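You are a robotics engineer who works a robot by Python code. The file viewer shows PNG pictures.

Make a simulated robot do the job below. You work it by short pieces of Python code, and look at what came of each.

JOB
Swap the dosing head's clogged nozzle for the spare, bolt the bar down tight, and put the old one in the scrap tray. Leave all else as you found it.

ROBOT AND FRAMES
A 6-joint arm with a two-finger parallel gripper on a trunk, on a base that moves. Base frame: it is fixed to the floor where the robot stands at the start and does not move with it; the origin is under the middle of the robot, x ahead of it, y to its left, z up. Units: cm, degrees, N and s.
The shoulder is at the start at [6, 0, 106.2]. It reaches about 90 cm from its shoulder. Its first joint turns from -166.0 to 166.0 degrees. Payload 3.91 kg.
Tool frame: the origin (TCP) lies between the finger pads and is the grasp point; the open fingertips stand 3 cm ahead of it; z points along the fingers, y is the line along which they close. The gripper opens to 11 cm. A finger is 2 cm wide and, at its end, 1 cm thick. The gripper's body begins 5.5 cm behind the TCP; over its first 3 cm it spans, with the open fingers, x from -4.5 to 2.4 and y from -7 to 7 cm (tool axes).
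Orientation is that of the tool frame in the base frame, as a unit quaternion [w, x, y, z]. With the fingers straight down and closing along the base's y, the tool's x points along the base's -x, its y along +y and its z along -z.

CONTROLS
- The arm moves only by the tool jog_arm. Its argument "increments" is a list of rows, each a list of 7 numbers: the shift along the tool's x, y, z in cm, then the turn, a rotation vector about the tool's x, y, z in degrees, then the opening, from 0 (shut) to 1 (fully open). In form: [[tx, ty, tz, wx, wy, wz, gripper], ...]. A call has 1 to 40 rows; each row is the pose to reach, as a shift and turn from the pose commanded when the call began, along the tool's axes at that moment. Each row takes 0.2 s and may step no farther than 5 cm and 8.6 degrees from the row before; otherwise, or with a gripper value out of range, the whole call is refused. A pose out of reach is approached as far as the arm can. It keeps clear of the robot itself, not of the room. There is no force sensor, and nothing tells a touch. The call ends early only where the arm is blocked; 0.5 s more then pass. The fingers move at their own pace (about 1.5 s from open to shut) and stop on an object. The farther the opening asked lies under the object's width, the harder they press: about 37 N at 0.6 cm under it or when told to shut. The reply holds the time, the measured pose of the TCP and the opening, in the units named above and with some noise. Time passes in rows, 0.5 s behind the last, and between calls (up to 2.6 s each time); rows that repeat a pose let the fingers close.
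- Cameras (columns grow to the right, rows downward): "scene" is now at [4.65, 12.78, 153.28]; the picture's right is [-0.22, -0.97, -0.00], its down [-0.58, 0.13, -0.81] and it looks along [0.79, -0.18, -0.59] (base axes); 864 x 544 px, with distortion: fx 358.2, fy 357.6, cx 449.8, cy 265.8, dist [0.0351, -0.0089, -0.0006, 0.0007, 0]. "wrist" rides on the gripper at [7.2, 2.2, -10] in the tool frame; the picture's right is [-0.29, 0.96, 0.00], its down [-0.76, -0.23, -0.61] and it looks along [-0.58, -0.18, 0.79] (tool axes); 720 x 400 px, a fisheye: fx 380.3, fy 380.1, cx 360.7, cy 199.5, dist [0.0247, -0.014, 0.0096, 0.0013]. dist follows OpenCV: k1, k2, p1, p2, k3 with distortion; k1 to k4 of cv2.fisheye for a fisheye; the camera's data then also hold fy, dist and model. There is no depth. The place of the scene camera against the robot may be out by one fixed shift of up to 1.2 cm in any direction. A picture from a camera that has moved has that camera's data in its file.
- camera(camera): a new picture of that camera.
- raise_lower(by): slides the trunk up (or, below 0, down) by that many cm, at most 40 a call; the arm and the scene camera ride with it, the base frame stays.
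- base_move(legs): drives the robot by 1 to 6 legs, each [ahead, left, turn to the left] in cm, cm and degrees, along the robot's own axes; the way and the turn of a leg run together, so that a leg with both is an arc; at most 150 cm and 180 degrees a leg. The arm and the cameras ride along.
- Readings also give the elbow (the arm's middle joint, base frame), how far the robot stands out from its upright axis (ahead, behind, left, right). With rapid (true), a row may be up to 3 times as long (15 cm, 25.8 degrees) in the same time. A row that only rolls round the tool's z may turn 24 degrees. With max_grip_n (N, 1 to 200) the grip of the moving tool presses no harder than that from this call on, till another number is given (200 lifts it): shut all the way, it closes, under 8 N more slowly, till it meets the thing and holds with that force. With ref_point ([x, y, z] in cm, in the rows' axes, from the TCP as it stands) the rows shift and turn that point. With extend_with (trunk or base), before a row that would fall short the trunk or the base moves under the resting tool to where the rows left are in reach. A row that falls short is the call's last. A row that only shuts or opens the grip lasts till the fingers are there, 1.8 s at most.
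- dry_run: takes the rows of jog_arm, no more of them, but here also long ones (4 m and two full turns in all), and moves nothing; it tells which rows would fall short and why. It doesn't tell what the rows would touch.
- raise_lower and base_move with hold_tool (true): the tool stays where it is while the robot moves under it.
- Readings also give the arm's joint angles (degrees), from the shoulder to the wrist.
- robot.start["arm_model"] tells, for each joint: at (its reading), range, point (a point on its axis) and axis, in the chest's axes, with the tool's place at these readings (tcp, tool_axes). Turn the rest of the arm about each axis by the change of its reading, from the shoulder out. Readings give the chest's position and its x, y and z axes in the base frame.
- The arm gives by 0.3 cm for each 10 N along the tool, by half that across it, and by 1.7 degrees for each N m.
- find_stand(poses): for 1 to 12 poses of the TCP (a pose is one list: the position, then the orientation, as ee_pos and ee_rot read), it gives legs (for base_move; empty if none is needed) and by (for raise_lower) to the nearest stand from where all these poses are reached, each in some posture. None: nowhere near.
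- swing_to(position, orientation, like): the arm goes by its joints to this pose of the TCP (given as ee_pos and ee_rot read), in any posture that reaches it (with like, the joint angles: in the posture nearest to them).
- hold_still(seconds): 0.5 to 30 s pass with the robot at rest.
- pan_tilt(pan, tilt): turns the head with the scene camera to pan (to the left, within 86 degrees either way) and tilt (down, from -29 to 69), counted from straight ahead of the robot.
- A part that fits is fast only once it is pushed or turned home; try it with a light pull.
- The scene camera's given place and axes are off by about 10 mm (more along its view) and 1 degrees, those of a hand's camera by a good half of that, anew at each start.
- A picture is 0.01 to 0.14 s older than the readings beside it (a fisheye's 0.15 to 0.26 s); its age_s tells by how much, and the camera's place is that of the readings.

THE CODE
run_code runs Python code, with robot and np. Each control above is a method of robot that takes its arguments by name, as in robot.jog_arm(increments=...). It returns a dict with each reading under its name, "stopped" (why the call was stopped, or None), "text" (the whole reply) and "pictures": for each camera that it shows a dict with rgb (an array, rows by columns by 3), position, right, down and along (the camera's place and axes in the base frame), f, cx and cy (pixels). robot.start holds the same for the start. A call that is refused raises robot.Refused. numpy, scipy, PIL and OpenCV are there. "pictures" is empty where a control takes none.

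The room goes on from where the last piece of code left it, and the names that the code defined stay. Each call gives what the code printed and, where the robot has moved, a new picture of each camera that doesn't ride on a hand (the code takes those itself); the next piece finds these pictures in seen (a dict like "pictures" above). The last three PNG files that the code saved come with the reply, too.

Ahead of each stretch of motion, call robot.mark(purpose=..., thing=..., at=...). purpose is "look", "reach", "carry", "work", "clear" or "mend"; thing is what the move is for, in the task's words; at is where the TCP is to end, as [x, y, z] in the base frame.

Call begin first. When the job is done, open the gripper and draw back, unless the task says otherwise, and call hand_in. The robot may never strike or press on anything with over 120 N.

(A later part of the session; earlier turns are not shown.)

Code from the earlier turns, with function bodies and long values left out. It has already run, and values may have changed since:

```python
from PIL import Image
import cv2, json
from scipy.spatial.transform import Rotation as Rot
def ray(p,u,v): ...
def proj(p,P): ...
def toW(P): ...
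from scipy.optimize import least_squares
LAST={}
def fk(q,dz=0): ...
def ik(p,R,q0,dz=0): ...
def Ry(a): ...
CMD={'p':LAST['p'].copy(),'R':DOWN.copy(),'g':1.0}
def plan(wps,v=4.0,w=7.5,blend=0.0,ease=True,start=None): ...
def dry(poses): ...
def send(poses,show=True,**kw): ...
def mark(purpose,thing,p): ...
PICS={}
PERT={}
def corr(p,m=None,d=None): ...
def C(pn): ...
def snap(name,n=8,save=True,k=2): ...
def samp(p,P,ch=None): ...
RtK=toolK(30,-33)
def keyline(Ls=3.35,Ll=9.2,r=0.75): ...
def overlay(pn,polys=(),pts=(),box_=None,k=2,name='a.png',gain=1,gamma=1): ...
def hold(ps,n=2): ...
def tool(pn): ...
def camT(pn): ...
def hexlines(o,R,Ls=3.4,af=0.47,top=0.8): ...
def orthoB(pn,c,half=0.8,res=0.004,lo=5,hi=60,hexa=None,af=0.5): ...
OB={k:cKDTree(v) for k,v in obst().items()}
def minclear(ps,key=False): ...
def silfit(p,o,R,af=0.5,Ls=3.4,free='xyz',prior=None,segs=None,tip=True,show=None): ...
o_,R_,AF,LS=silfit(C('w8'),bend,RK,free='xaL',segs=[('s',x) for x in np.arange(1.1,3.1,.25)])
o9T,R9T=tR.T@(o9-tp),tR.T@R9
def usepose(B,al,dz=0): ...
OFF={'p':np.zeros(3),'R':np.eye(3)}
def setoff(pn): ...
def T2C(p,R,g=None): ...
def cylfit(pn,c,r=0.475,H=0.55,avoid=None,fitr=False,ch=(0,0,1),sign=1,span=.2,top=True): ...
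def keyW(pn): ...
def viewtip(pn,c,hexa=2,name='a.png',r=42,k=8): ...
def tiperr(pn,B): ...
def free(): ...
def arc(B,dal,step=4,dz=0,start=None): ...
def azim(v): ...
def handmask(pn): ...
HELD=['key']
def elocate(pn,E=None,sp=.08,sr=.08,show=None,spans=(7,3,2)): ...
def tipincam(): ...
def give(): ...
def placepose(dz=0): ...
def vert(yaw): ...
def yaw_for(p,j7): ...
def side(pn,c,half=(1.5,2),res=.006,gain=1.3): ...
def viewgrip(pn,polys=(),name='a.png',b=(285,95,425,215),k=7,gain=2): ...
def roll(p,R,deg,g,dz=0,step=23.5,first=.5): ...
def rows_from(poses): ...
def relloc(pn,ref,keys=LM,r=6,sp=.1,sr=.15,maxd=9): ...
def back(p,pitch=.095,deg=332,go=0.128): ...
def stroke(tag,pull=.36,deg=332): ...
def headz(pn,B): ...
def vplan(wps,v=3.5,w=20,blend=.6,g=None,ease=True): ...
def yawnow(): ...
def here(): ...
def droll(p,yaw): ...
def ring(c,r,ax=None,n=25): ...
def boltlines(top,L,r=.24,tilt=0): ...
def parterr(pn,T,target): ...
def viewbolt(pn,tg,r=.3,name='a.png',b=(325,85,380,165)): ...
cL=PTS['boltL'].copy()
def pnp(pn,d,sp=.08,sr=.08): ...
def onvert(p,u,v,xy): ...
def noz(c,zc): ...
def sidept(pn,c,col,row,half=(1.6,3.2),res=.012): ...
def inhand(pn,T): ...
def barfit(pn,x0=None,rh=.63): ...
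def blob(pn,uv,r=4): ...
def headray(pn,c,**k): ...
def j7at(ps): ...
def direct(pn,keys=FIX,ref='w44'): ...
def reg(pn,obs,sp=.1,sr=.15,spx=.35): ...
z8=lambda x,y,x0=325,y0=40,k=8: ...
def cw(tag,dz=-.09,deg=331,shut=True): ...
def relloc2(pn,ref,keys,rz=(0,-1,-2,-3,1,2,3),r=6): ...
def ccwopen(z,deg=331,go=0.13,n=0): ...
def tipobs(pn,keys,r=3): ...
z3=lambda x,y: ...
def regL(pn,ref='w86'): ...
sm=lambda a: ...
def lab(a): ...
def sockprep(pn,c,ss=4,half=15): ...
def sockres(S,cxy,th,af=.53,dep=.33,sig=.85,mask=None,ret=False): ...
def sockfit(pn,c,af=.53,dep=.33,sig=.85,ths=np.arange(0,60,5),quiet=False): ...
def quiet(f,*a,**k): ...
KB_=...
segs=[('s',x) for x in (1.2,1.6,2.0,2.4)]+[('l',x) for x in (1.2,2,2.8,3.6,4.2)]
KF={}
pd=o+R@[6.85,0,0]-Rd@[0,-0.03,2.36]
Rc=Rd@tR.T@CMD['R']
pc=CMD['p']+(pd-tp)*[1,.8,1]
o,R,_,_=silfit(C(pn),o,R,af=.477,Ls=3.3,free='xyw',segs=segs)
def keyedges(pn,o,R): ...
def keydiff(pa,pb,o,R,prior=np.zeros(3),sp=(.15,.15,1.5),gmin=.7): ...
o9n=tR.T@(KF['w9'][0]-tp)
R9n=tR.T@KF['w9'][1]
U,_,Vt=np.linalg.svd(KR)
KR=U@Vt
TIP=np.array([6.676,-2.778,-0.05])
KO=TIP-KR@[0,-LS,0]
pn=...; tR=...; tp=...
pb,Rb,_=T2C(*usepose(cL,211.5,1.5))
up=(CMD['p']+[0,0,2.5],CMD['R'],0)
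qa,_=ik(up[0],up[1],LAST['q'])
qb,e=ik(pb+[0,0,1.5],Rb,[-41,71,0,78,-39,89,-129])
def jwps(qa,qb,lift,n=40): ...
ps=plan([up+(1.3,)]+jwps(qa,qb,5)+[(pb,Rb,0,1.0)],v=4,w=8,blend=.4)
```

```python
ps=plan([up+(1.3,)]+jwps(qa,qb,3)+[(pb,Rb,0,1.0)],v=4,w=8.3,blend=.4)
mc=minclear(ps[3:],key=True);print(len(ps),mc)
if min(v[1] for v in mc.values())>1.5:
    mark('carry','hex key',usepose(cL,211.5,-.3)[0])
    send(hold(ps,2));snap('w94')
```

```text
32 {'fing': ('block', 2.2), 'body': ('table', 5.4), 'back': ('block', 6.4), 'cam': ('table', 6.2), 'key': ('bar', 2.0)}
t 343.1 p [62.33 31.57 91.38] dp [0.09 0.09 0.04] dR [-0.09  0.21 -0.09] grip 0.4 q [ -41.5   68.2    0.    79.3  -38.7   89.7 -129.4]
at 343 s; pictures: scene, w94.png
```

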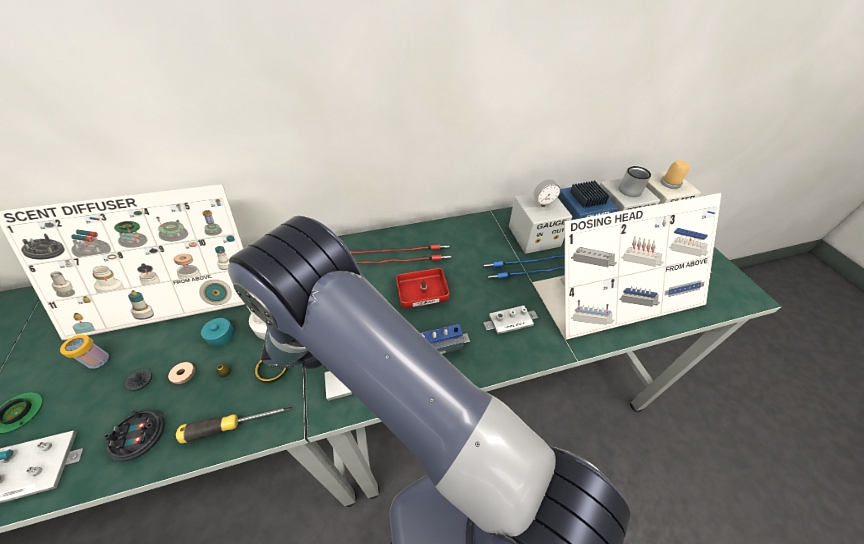

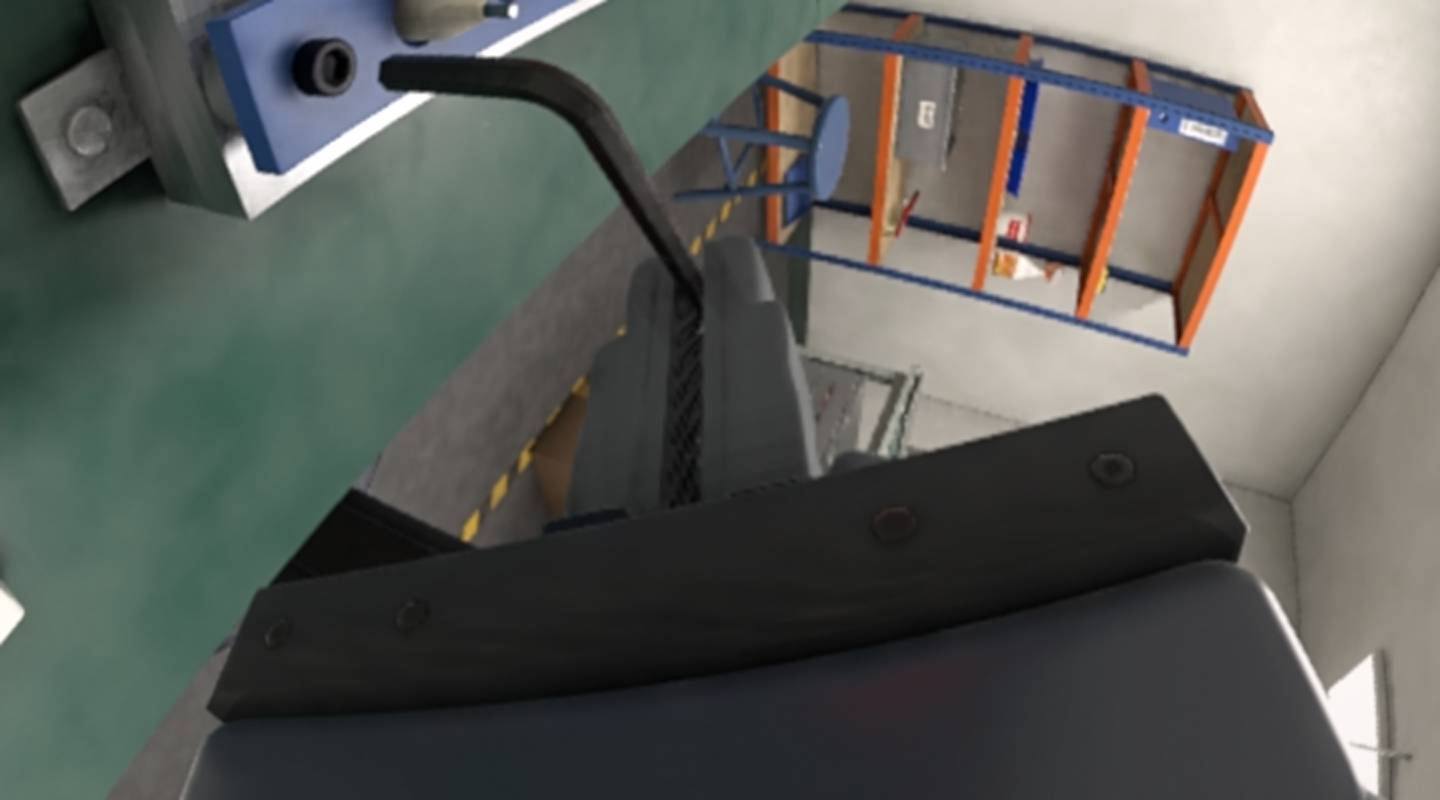

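```python
elocate('w94',show='b.png');print(tool('w94')[0].round(3))
keydiff('w9','w94',o9n,R9n);keydiff('w11','w94',o9n,R9n)
e,c=tiperr('w94',cL.copy());sockfit('w94',c)
Image.fromarray(np.hstack([orthoB('w94',c,half=.6,res=.0025,lo=0,hi=70),orthoB('w94',c,half=.6,res=.0025,lo=0,hi=70,hexa=31.5,af=.53)])).save('c.png')
viewtip('w94',c,31.5,r=45)
```

```text
w94 edges 36 inl 30 pert [-0.172 -0.072 -0.125 -0.018 -0.017 -0.278]
[62.156 31.501 91.255]
w9 w94 n 46 dx,dz,turn [-0.026  0.053 -0.394] sd [0.013 0.02  0.213] res 0.0061 tip moves [-0.011  0.     0.099]
w11 w94 n 50 dx,dz,turn [-0.021  0.097 -0.01 ] sd [0.012 0.019 0.2  ] res 0.0046 tip moves [-0.02   0.     0.098]
w94 cyl [67.888 32.982 85.625] r 0.476 n 38 rms 0.006
tip-socket [-0.05   0.013  1.414]
w94 corner at 27.4 rms [8.64 8.55 8.5  8.55 8.37 8.25 8.25 8.34 8.39 8.49 8.58 8.65] shift [ 0.019 -0.01 ]
at 343 s; pictures: b.png, c.png, a.png
```

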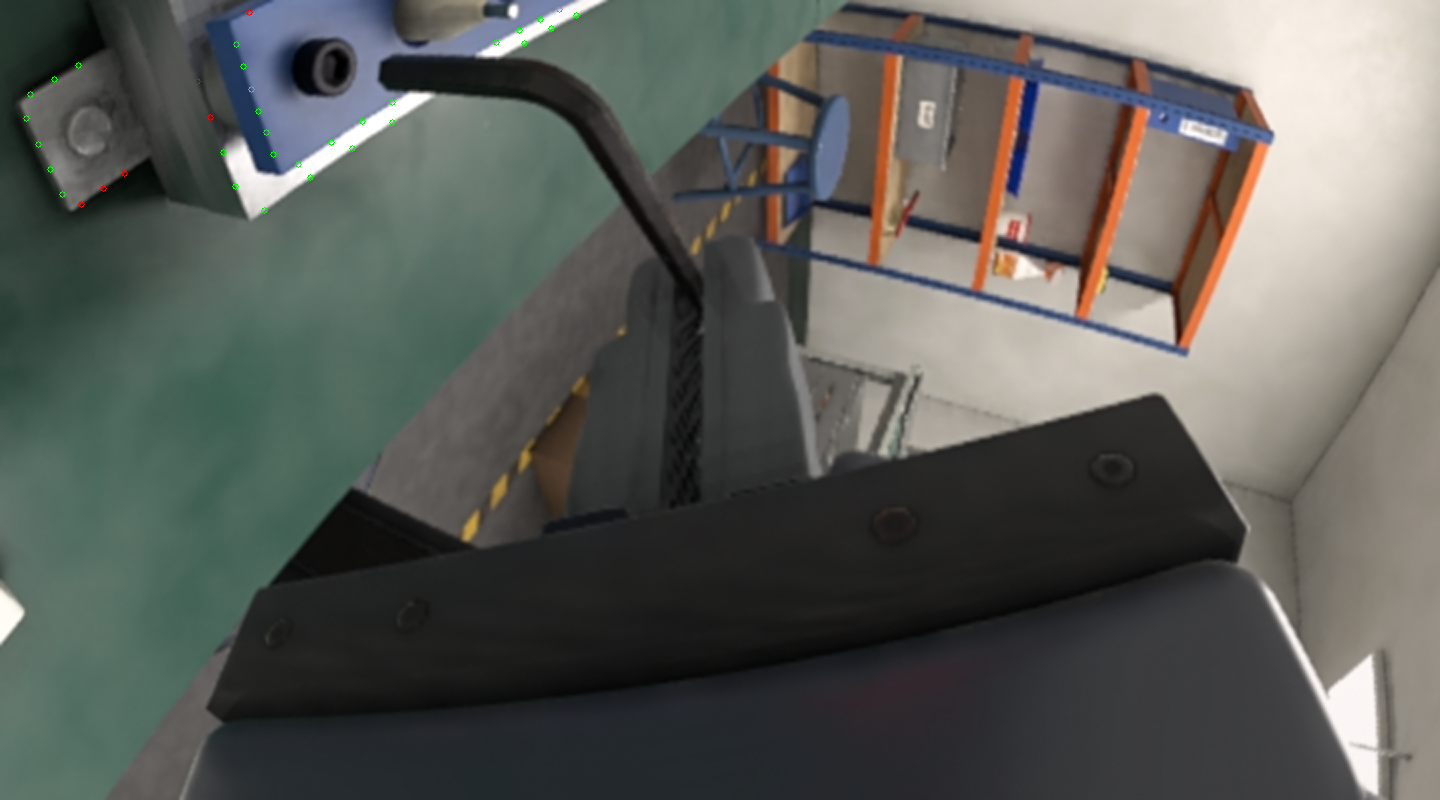

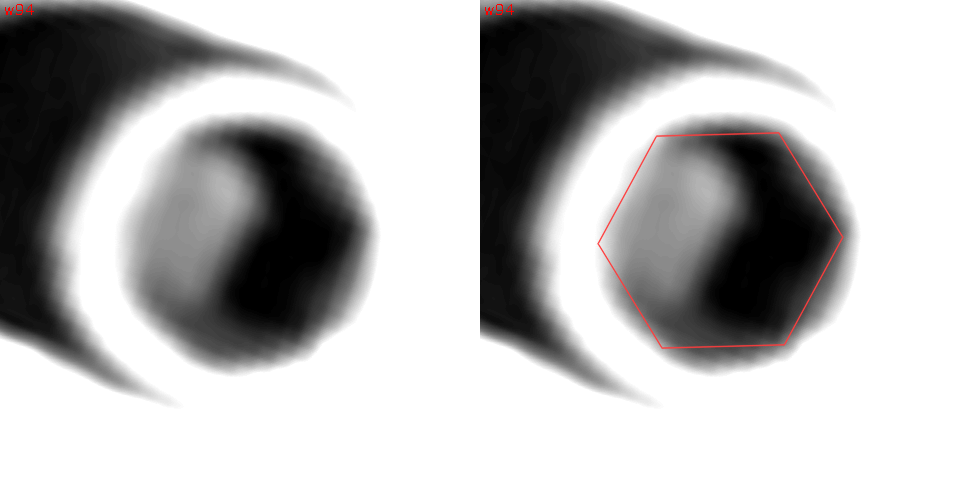

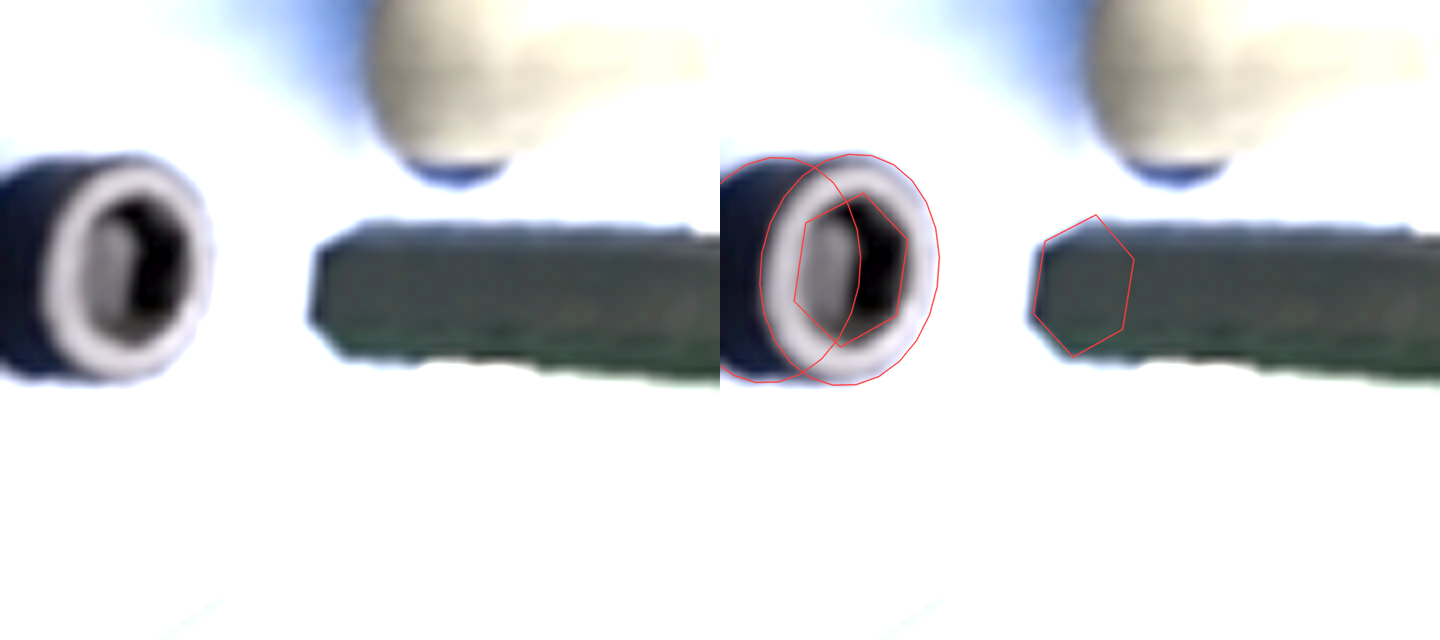

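```python
TIP=TIP+[-0.005,0,-0.01];KO=TIP-KR@[0,-LS,0]
ps=plan([(CMD['p']+[0.035,-0.01,-1.24],None,0,.7)])
send(hold(ps,2));snap('w95',save=False)
elocate('w95');print((tool('w95')[0]-CMD['p']).round(3))
e,c=tiperr('w95',cL.copy());print('alpha',azim(keyW('w95')[1][:,0]))
viewtip('w95',c,31.5,r=40,k=9)
```

```text
t 344.6 p [62.34 31.42 90.18] dp [ 0.06 -0.05  0.08] dR [-0.24  0.15 -0.08] grip 0.4 q [ -41.4   69.8    0.    78.7  -38.8   88.9 -128.8]
w95 edges 38 inl 35 pert [-0.123  0.038 -0.015  0.003 -0.013 -0.196]
[-0.061 -0.017  0.062]
w95 cyl [67.889 32.98  85.625] r 0.477 n 30 rms 0.007
tip-socket [ 0.005 -0.023  0.332]
alpha 211.21991815635116
at 345 s; pictures: scene, a.png
```

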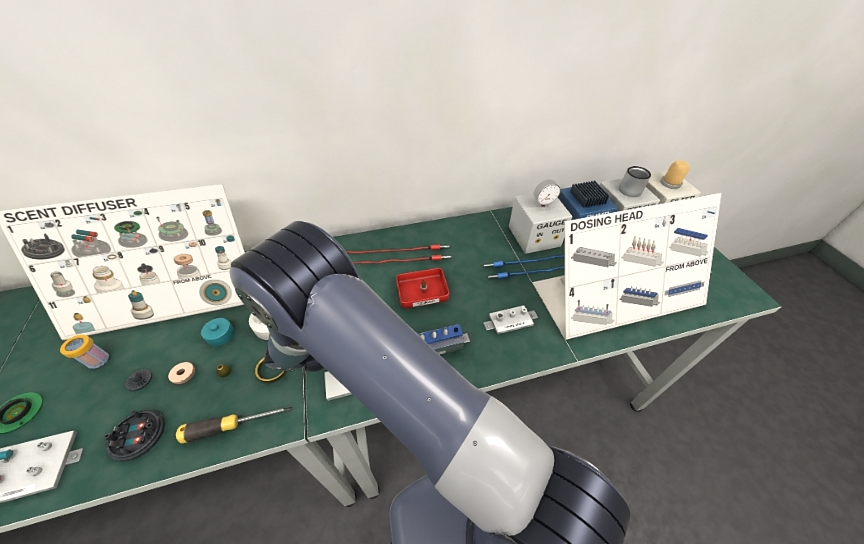

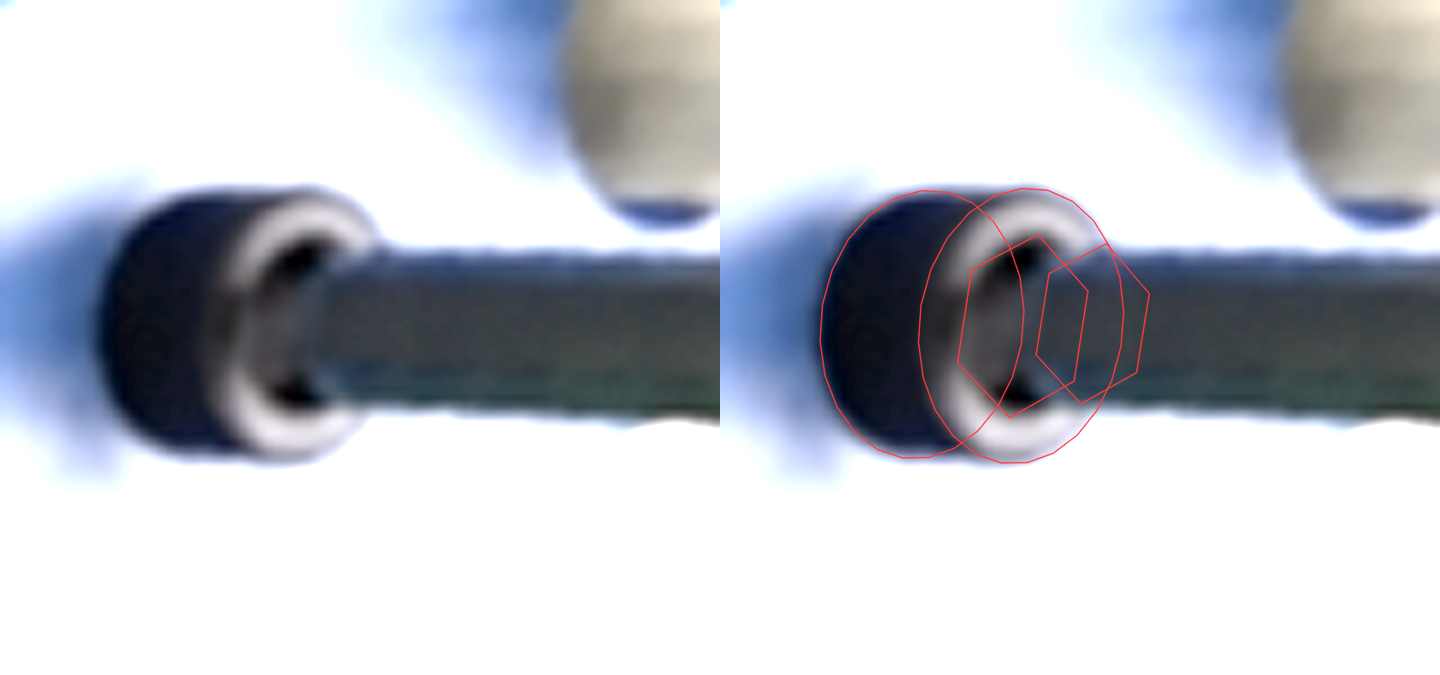

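```python
mark('work','bolt',usepose(cL,185,-.3)[0])
ps=plan([(CMD['p']+[0,0.015,-0.54],None,0,.25)])
send(hold(ps,2));snap('w96',save=False)
elocate('w96');print((tool('w96')[0]-CMD['p']).round(3));keydiff('w95','w96',KO,KR)
e,c=tiperr('w96',cL.copy());print('alpha',azim(keyW('w96')[1][:,0]))
viewtip('w96',c,31.5,r=40,k=9)
```

```text
t 346.1 p [62.34 31.52 89.61] dp [0.06 0.04 0.05] dR [-0.16  0.11 -0.15] grip 0.4 q [ -41.4   70.5    0.    78.4  -38.8   88.6 -128.6]
w96 edges 39 inl 35 pert [-0.107 -0.073 -0.015 -0.014 -0.013 -0.13 ]
[-0.045 -0.036  0.033]
w95 w96 n 46 dx,dz,turn [-0.055 -0.007 -0.672] sd [0.033 0.021 0.451] res 0.0047 tip moves [-0.028  0.     0.071]
w96 cyl [67.885 32.983 85.625] r 0.476 n 30 rms 0.007
tip-socket [ 0.029 -0.026 -0.231]
alpha 211.22382473304418
at 346 s; pictures: scene, a.png
```

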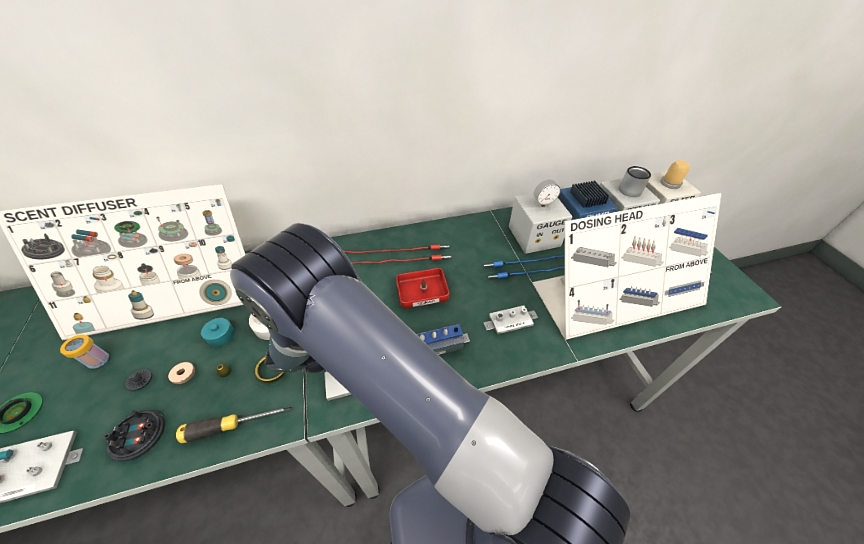

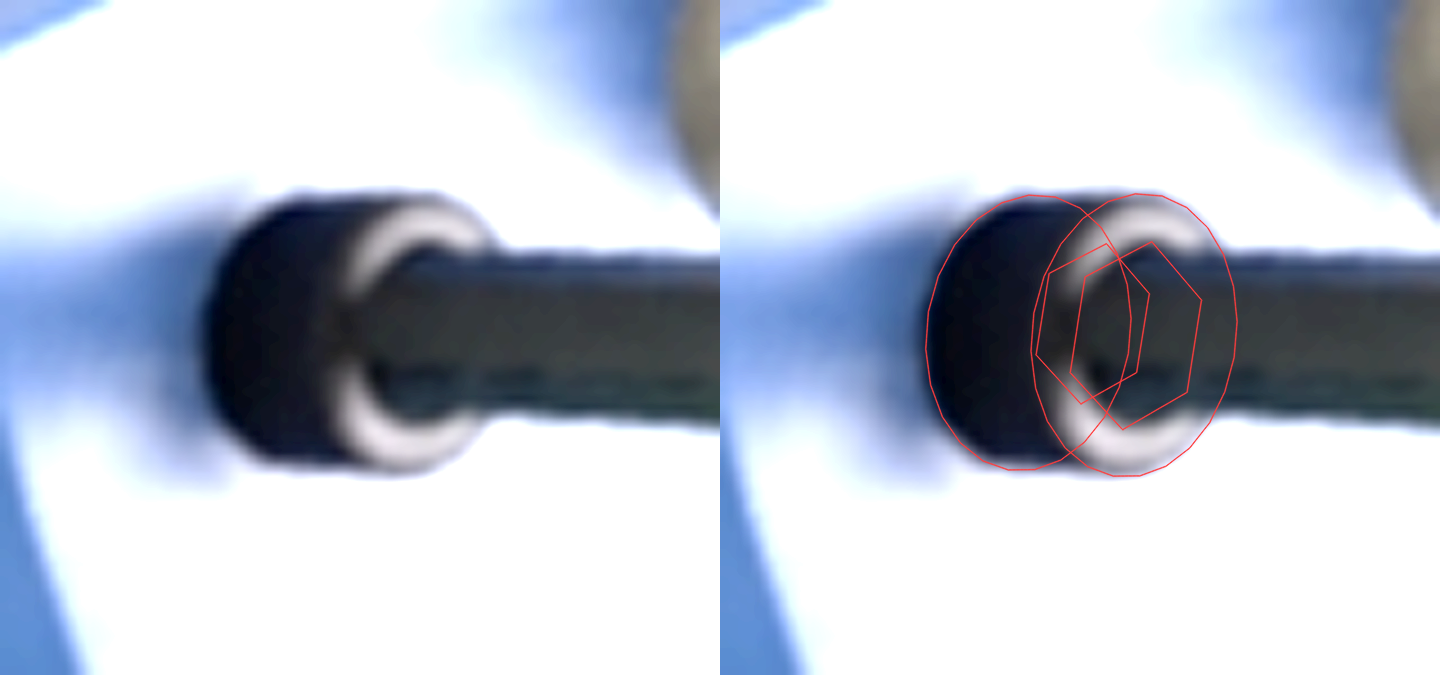

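```python
setoff('w96');BLc=np.array([67.888,32.981,85.63]);OFF['p']=OFF['p']+[0.02,-0.02,0]
TL=[]
def lag(pn,B,ref):
    quiet(elocate,pn,sp=.1,sr=.2);tp,tR=tool(pn);fp,fR=free();G=KO+KR@[6.6,0,0];K=tR@KR
    x=quiet(keydiff,ref,pn,KO,KR)
    ac=azim((fR@KR)[:,0]);at=azim(K[:,0]);am=azim((LAST['R']@KR)[:,0])
    print(pn,'cmd alpha %.1f'%ac,'lag deg pic %.2f read %.2f'%(at-ac,am-ac),'grip give (a,up,n) pic',(K.T@(tp+tR@G-fp-fR@G)).round(2),'read',(K.T@(LAST['p']+LAST['R']@G-fp-fR@G)).round(2),'rot',(K.T@Rot.from_matrix(tR@fR.T).as_rotvec(degrees=True)).round(2),'slip',x.round(2),'tip',(tp+tR@TIP-B).round(2),'grip',LAST['grip_width'])
    TL.append((pn,ac,at-ac,am-ac))
def tighten(pn,B,dal,ref,dz=0,step=2.5):
    send(hold(arc(B,dal,step=step,dz=dz),2),show=False);snap(pn,save=False);lag(pn,B,ref)
def shots(pns,r=45,k=6):
    ims=[]
    for pn in pns:
        u,v=proj(camT(pn),TIP)[0].astype(int);ims.append(overlay(pn,[],(),(u-r,0,u+3*r,2*r),k//2+1,None,2.0,.8))
    Image.fromarray(np.vstack(ims)).save('a.png')
lag('w96',BLc,'w96')
tighten('w97',BLc,-6,'w96',dz=-.16)
shots(['w96','w97'])
```

```text
off [ 0.04  0.04 -0.03] [ 0.18 -0.09  0.28]
w96 cmd alpha 211.2 lag deg pic -1.04 read 0.13 grip give (a,up,n) pic [-0.14 -0.04 -0.21] read [-0.14  0.02 -0.02] rot [-2.18 -1.07  1.71] slip [0. 0. 0.] tip [ 0.14 -0.17 -0.48] grip 0.4
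w97 cmd alpha 205.2 lag deg pic -0.16 read 0.28 grip give (a,up,n) pic [-0.01  0.01 -0.13] read [ 0.    0.03 -0.13] rot [-0.44 -0.16  0.36] slip [-0.02  0.04 -0.01] tip [ 0.05 -0.12 -0.43] grip 0.4
at 347 s; pictures: scene, a.png
```

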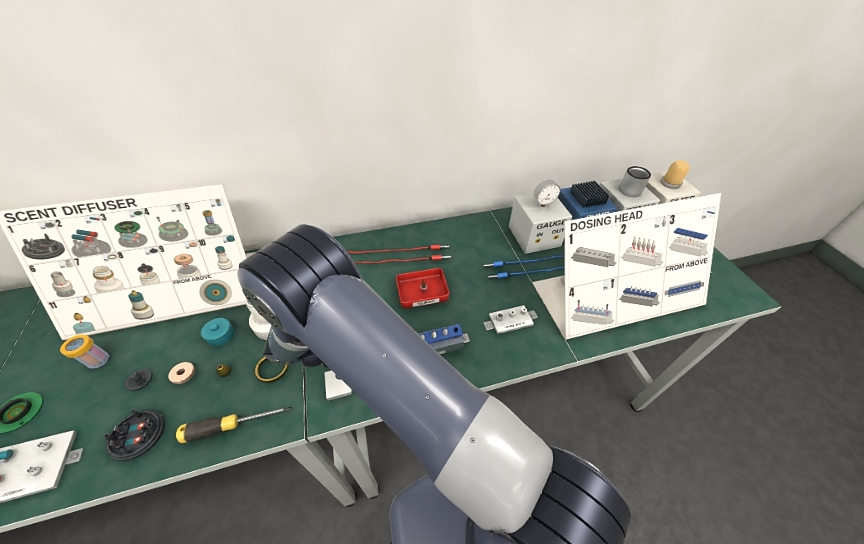

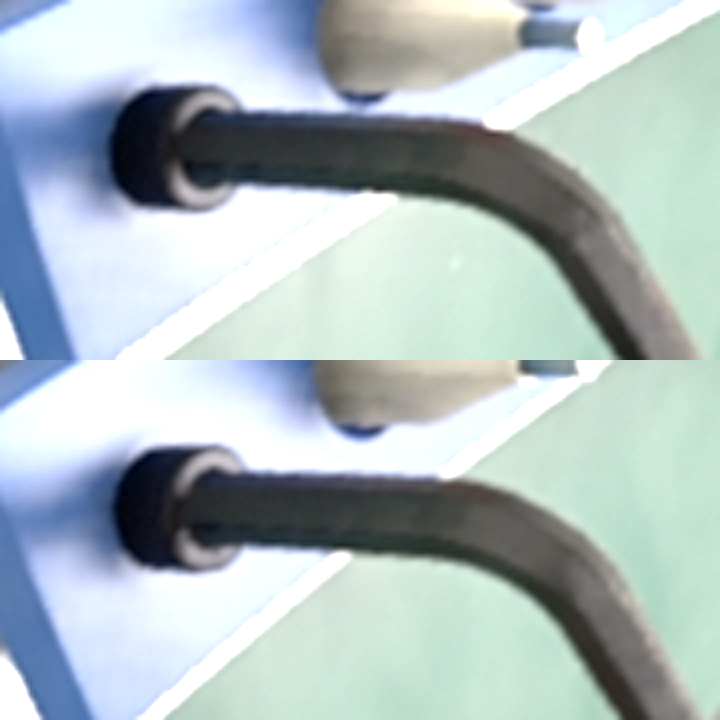

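```python
def farrot(pa,pb,dist=250):
    """true turn of the hand between two pictures from far features; returns the rotation (W) from a to b"""
    A,B=C(pa),C(pb);ga,gb=[np.clip(p['rgb'].astype(float).mean(2),0,255).astype(np.uint8) for p in(A,B)]
    m=(~handmask(pa).astype(bool)).astype(np.uint8);m=cv2.erode(m,np.ones((17,17),np.uint8));m[:,:395]=0
    pts=cv2.goodFeaturesToTrack(ga,120,.02,8,mask=m)[:,0];D=np.array([ray(A,*u)[1] for u in pts])
    t=np.where(D[:,2]<-.05,A['position'][2]/np.maximum(-D[:,2],1e-3),1e4);t=np.minimum(t,dist);X=A['position']+D*t[:,None]
    g=proj(B,X).astype(np.float32);q,st,_=cv2.calcOpticalFlowPyrLK(ga,gb,pts.astype(np.float32),g.copy(),winSize=(13,13),maxLevel=1,flags=cv2.OPTFLOW_USE_INITIAL_FLOW)
    mb=cv2.dilate(handmask(pb).astype(np.uint8),np.ones((13,13),np.uint8))
    ok=(st[:,0]==1)&(np.abs(q-g).max(1)<8)&(q[:,0]>7)&(q[:,0]<712)&(q[:,1]>7)&(q[:,1]<392);ok[ok]&=mb[q[ok,1].astype(int),q[ok,0].astype(int)]==0
    d0=PERT.get(pb,np.zeros(6))
    o=least_squares(lambda r:(proj(corr(PICS[pb],None,np.r_[d0[:3],r]),X[ok])-q[ok]).ravel()/.3,d0[3:],loss='cauchy')
    PERT[pb]=np.r_[d0[:3],o.x];return int(ok.sum()),float(np.median(np.abs(o.fun))*.3)
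def headinhand(pn,B):
    """put the picture's position so that the bolt head fits its known place"""
    o,R=keyW(pn);av=np.array([o+R@[0,-t,0] for t in np.arange(1.5,LS-.2,.1)]);c=quiet(cylfit,pn,B.copy(),H=0.55,avoid=(av,11.5));return c
def lag(pn,B,ref,prev):
    quiet(elocate,pn);fr=farrot(prev,pn);tp,tR=tool(pn);fp,fR=free();G=KO+KR@[6.6,0,0];K=tR@KR
    x=quiet(keydiff,ref,pn,KO,KR);c=headinhand(pn,B)
    ac=azim((fR@KR)[:,0]);at=azim(K[:,0]);am=azim((LAST['R']@KR)[:,0])
    print(pn,'cmd alpha %.1f'%ac,'lag deg pic %.2f read %.2f'%(at-ac,am-ac),fr,'| rot (a,up,n) pic',(K.T@Rot.from_matrix(tR@fR.T).as_rotvec(degrees=True)).round(2),'read',(K.T@Rot.from_matrix(LAST['R']@fR.T).as_rotvec(degrees=True)).round(2),'| grip give read',(K.T@(LAST['p']+LAST['R']@G-fp-fR@G)).round(2),'| slip',x.round(2),'tip-head (a,up,n)',(K.T@(tp+tR@TIP-c)).round(2),'grip',LAST['grip_width'])
    TL.append((pn,ac,at-ac,am-ac))
def tighten(pn,B,dal,ref,prev,dz=0,step=2.5):
    send(hold(arc(B,dal,step=step,dz=dz),2),show=False);snap(pn,save=False);lag(pn,B,ref,prev)
elocate('w96');lag('w97',BLc,'w96','w96')
tighten('w98',BLc,-4,'w96','w97')
shots(['w97','w98'])
```

```text
w96 edges 39 inl 35 pert [-0.107 -0.073 -0.015 -0.014 -0.013 -0.13 ]
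w97 cmd alpha 205.2 lag deg pic 0.15 read 0.28 (94, 0.1815726492325851) | rot (a,up,n) pic [ 0.38  0.15 -0.29] read [ 0.18  0.28 -0.26] | grip give read [ 0.    0.02 -0.13] | slip [-0.02  0.04 -0.01] tip-head (a,up,n) [ 0.01 -0.31 -0.05] grip 0.4
w98 cmd alpha 201.2 lag deg pic 0.48 read 0.37 (90, 0.17607768017221306) | rot (a,up,n) pic [ 0.6   0.47 -0.12] read [0.31 0.37 0.12] | grip give read [-0.12  0.22  0.01] | slip [0.   0.01 0.26] tip-head (a,up,n) [ 0.02 -0.31 -0.06] grip 0.4
at 348 s; pictures: scene, a.png
```

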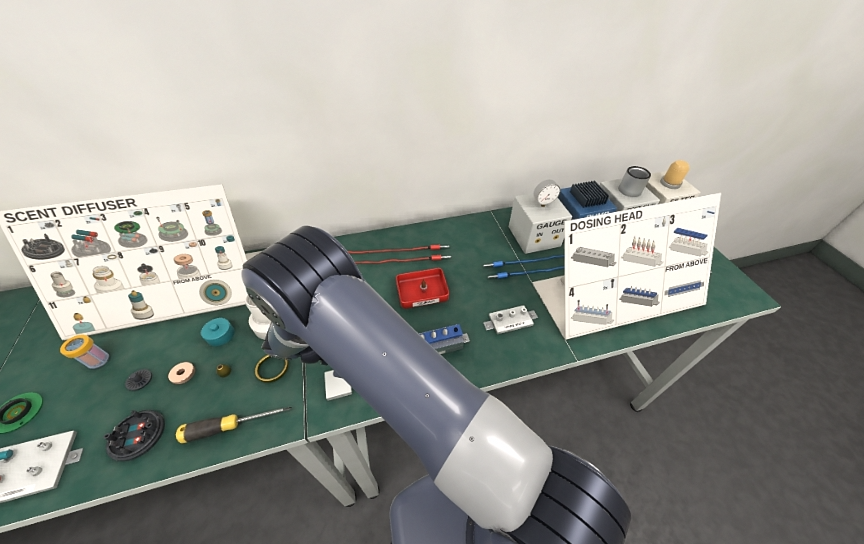

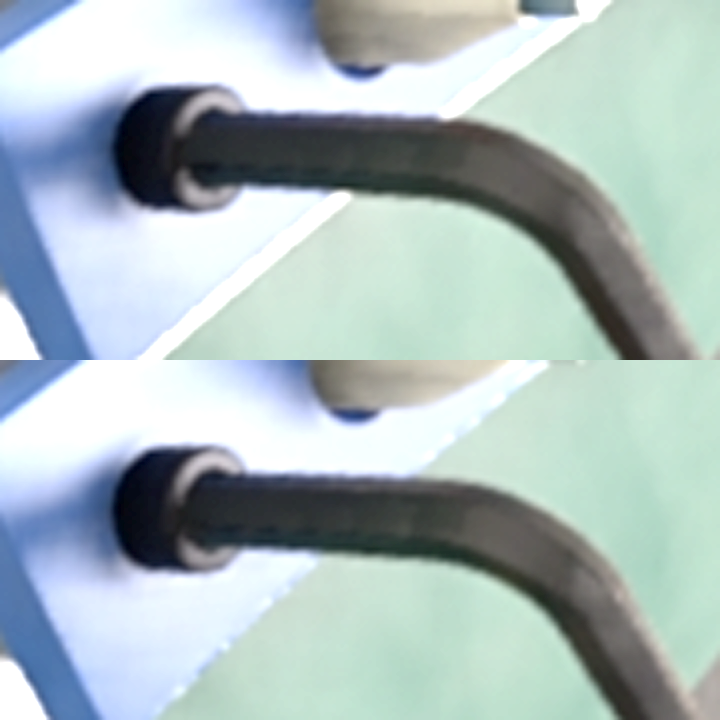

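```python
tighten('w99',BLc,-3.5,'w96','w98')
shots(['w98','w99'])
```

```text
w99 cmd alpha 197.7 lag deg pic 0.49 read 0.53 (93, 0.21850780538972003) | rot (a,up,n) pic [ 0.57  0.49 -0.06] read [0.09 0.53 0.17] | grip give read [-0.12  0.11 -0.01] | slip [ 0.03 -0.02  0.68] tip-head (a,up,n) [ 0.03 -0.32 -0.07] grip 0.4
at 349 s; pictures: scene, a.png
```

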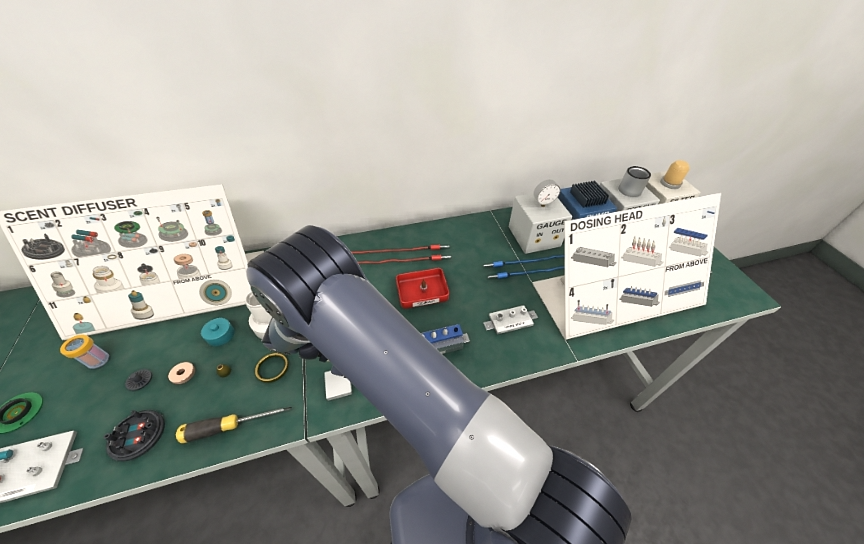

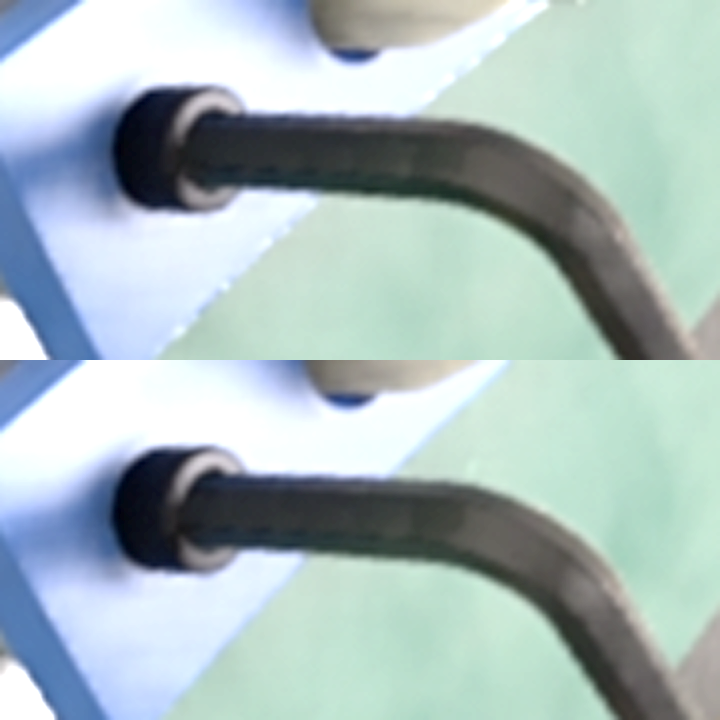

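```python
tighten('w100',BLc,-5,'w96','w99')
shots(['w99','w100'])
```

```text
w100 cmd alpha 192.7 lag deg pic 0.72 read 0.81 (82, 0.3421466738629988) | rot (a,up,n) pic [0.37 0.72 0.02] read [0.11 0.81 0.01] | grip give read [ 0.07  0.09 -0.12] | slip [ 0.03 -0.03  0.57] tip-head (a,up,n) [ 0.04 -0.35 -0.09] grip 0.4
at 350 s; pictures: scene, a.png
```

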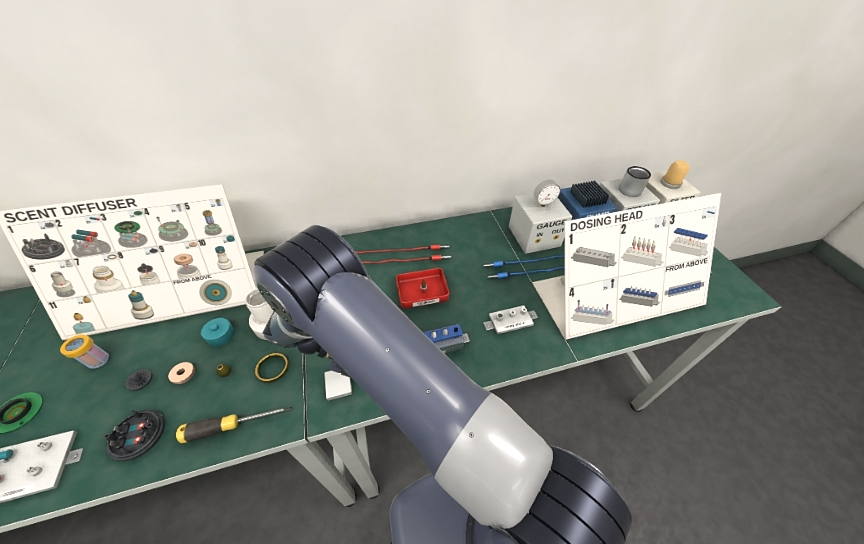

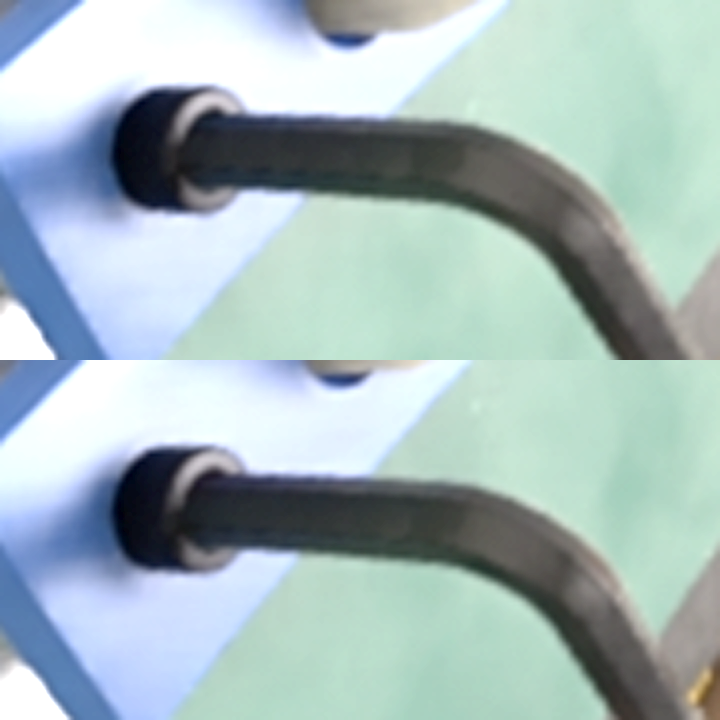

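```python
tighten('w101',BLc,-5,'w96','w100')
shots(['w100','w101'])
```

```text
w101 cmd alpha 187.7 lag deg pic 0.44 read 0.70 (74, 0.7192476363127227) | rot (a,up,n) pic [ 0.48  0.44 -0.08] read [0.25 0.7  0.12] | grip give read [-0.03  0.11 -0.02] | slip [ 0.02 -0.05  0.61] tip-head (a,up,n) [-0.02 -0.26 -0.05] grip 0.4
at 351 s; pictures: scene, a.png
```

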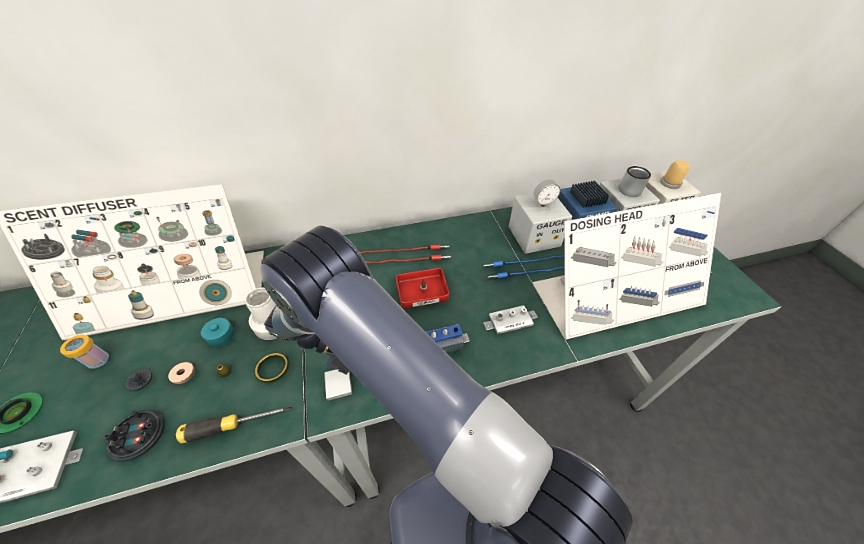

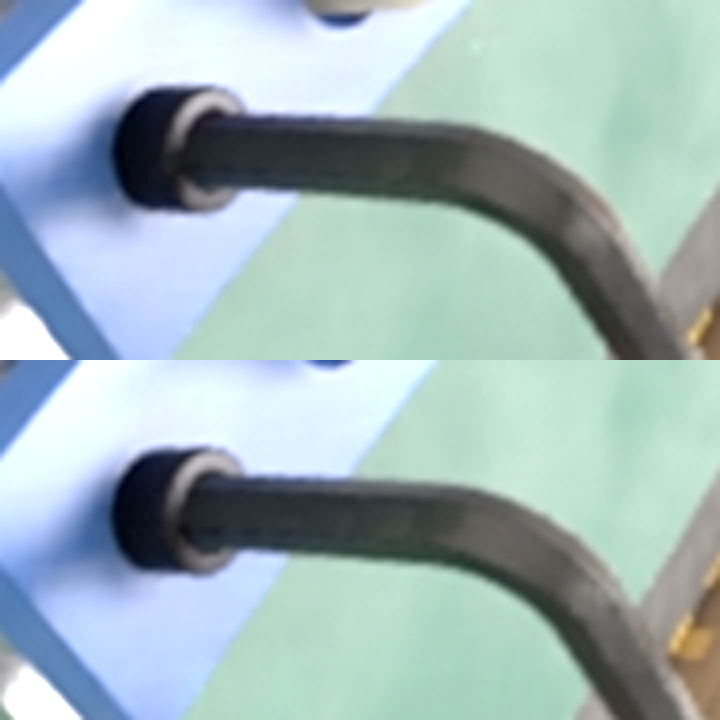

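```python
tighten('w102',BLc,-5,'w96','w101')
Image.fromarray(np.vstack([PICS[a]['rgb'] for a in('w102','w18')]).astype(np.uint8)).save('a.png')
print(relloc('w102','w18',['barFL','barBL','baseFL','tabL1','tabL2','blkBR','blkBL'],sp=.1,sr=.3),tool('w102')[0].round(2),azim((tool('w102')[1]@KR)[:,0]),azim((tool('w18')[1]@KR)[:,0]))
```

```text
w102 cmd alpha 182.7 lag deg pic 0.49 read 0.70 (90, 0.7222487954715433) | rot (a,up,n) pic [0.24 0.49 0.07] read [0.23 0.7  0.19] | grip give read [-0.06  0.13 -0.16] | slip [-0.05 -0.07 -0.37] tip-head (a,up,n) [ 0.01 -0.31 -0.07] grip 0.4
(6, 0.11096526961507536) [62.11 34.3  89.44] 183.01095369353865 181.3152096378041
at 352 s; pictures: scene, a.png
```

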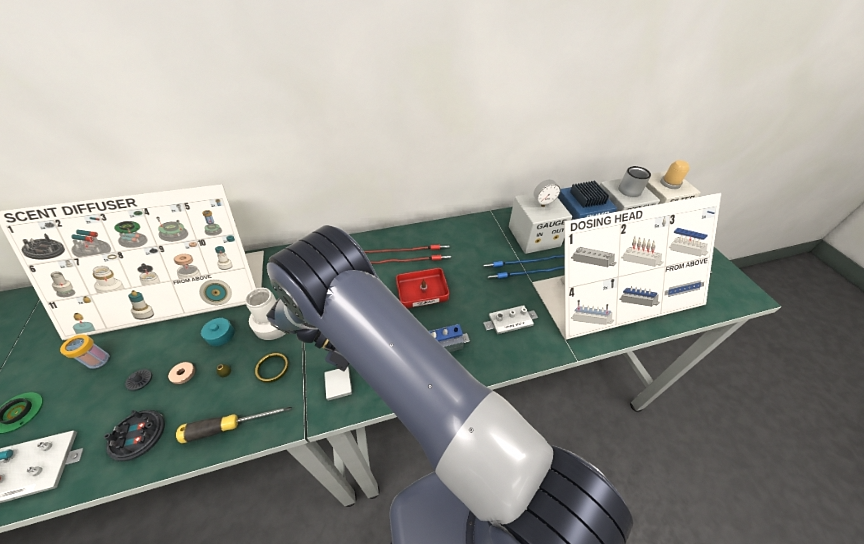

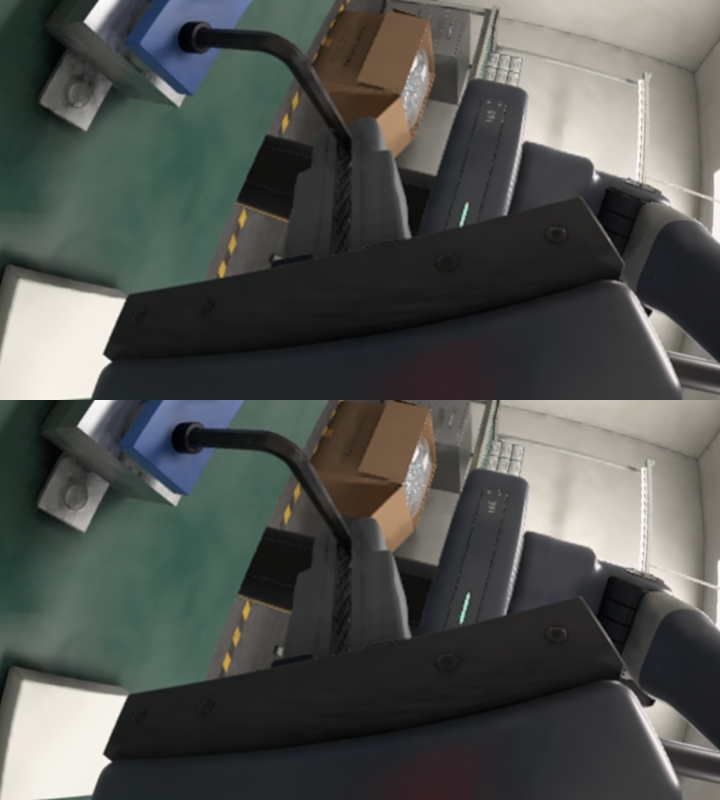

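```python
def farrot(pa,pb,dist=250,x0=395):
    A,B=C(pa),C(pb);ga,gb=[np.clip(p['rgb'].astype(float).mean(2),0,255).astype(np.uint8) for p in(A,B)]
    m=(~handmask(pa).astype(bool)).astype(np.uint8);m=cv2.erode(m,np.ones((17,17),np.uint8));m[:,:x0]=0
    pts=cv2.goodFeaturesToTrack(ga,200,.01,7,mask=m)[:,0];D=np.array([ray(A,*u)[1] for u in pts])
    # leave out the robot's own body
    c0=toW(np.array([*LAST['robot x, y, heading'][:2],0]))[:2];v=c0-A['position'][:2];Dh=D[:,:2]/np.linalg.norm(D[:,:2],axis=1)[:,None]
    keep=~((Dh@v>0)&(np.abs(Dh[:,0]*v[1]-Dh[:,1]*v[0])<22));pts,D=pts[keep],D[keep]
    t=np.where(D[:,2]<-.05,A['position'][2]/np.maximum(-D[:,2],1e-3),1e4);t=np.minimum(t,dist);X=A['position']+D*t[:,None]
    g=proj(B,X).astype(np.float32);q,st,_=cv2.calcOpticalFlowPyrLK(ga,gb,pts.astype(np.float32),g.copy(),winSize=(13,13),maxLevel=1,flags=cv2.OPTFLOW_USE_INITIAL_FLOW)
    mb=cv2.dilate(handmask(pb).astype(np.uint8),np.ones((13,13),np.uint8))
    ok=(st[:,0]==1)&(np.abs(q-g).max(1)<8)&(q[:,0]>7)&(q[:,0]<712)&(q[:,1]>7)&(q[:,1]<392);ok[ok]&=mb[q[ok,1].astype(int),q[ok,0].astype(int)]==0
    d0=PERT.get(pb,np.zeros(6))
    o=least_squares(lambda r:np.r_[(proj(corr(PICS[pb],None,np.r_[d0[:3],r]),X[ok])-q[ok]).ravel()/.3,r/.3],d0[3:],loss='cauchy')
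    PERT[pb]=np.r_[d0[:3],o.x];return int(ok.sum()),round(float(np.median(np.abs(o.fun))*.3),2)
tighten('w103',BLc,-4,'w96','w102')
shots(['w102','w103'])
```

```text
w103 cmd alpha 178.7 lag deg pic 0.31 read 0.43 (14, 0.34) | rot (a,up,n) pic [ 0.65  0.31 -0.16] read [0.41 0.43 0.04] | grip give read [-0.02  0.19 -0.02] | slip [-0.07 -0.04 -0.44] tip-head (a,up,n) [ 0.02 -0.31 -0.08] grip 0.4
at 353 s; pictures: scene, a.png
```

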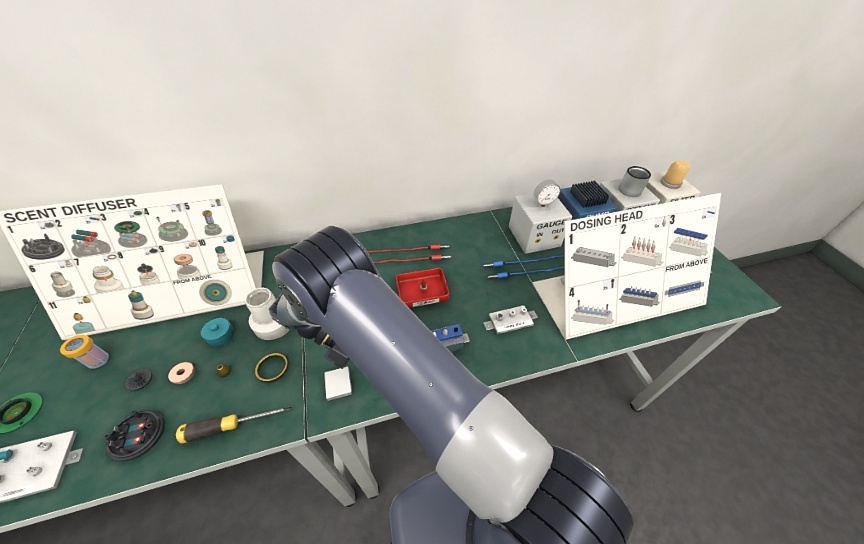

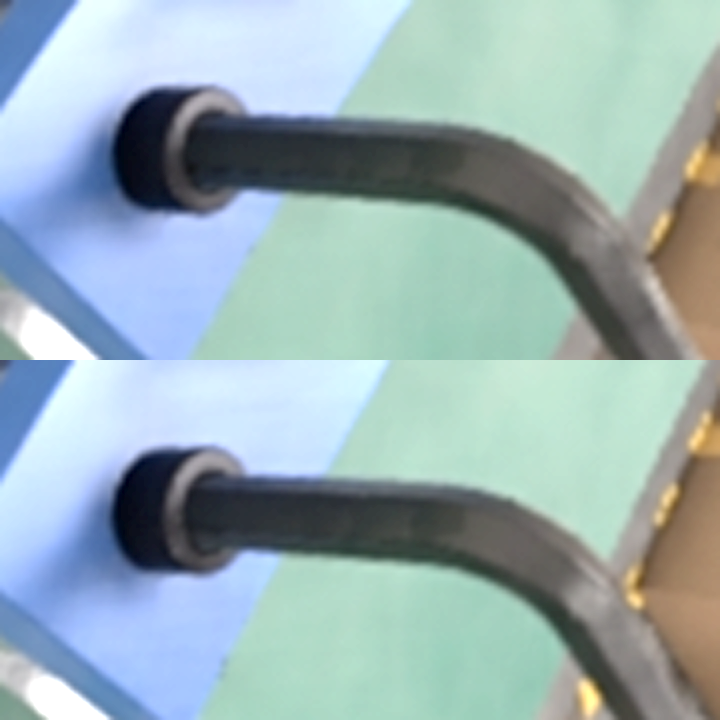

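```python
tighten('w104',BLc,-6,'w96','w103');print(LAST['q'])
shots(['w103','w104'])
```

```text
w104 cmd alpha 172.7 lag deg pic 0.35 read 0.74 (4, 0.1) | rot (a,up,n) pic [ 0.17  0.35 -0.  ] read [0.18 0.74 0.08] | grip give read [-0.03  0.1  -0.18] | slip [-0.08 -0.03 -0.59] tip-head (a,up,n) [ 0.03 -0.33 -0.09] grip 0.4
[ -33.    78.     0.    57.2  -13.6  108.8 -118. ]
at 354 s; pictures: scene, a.png
```

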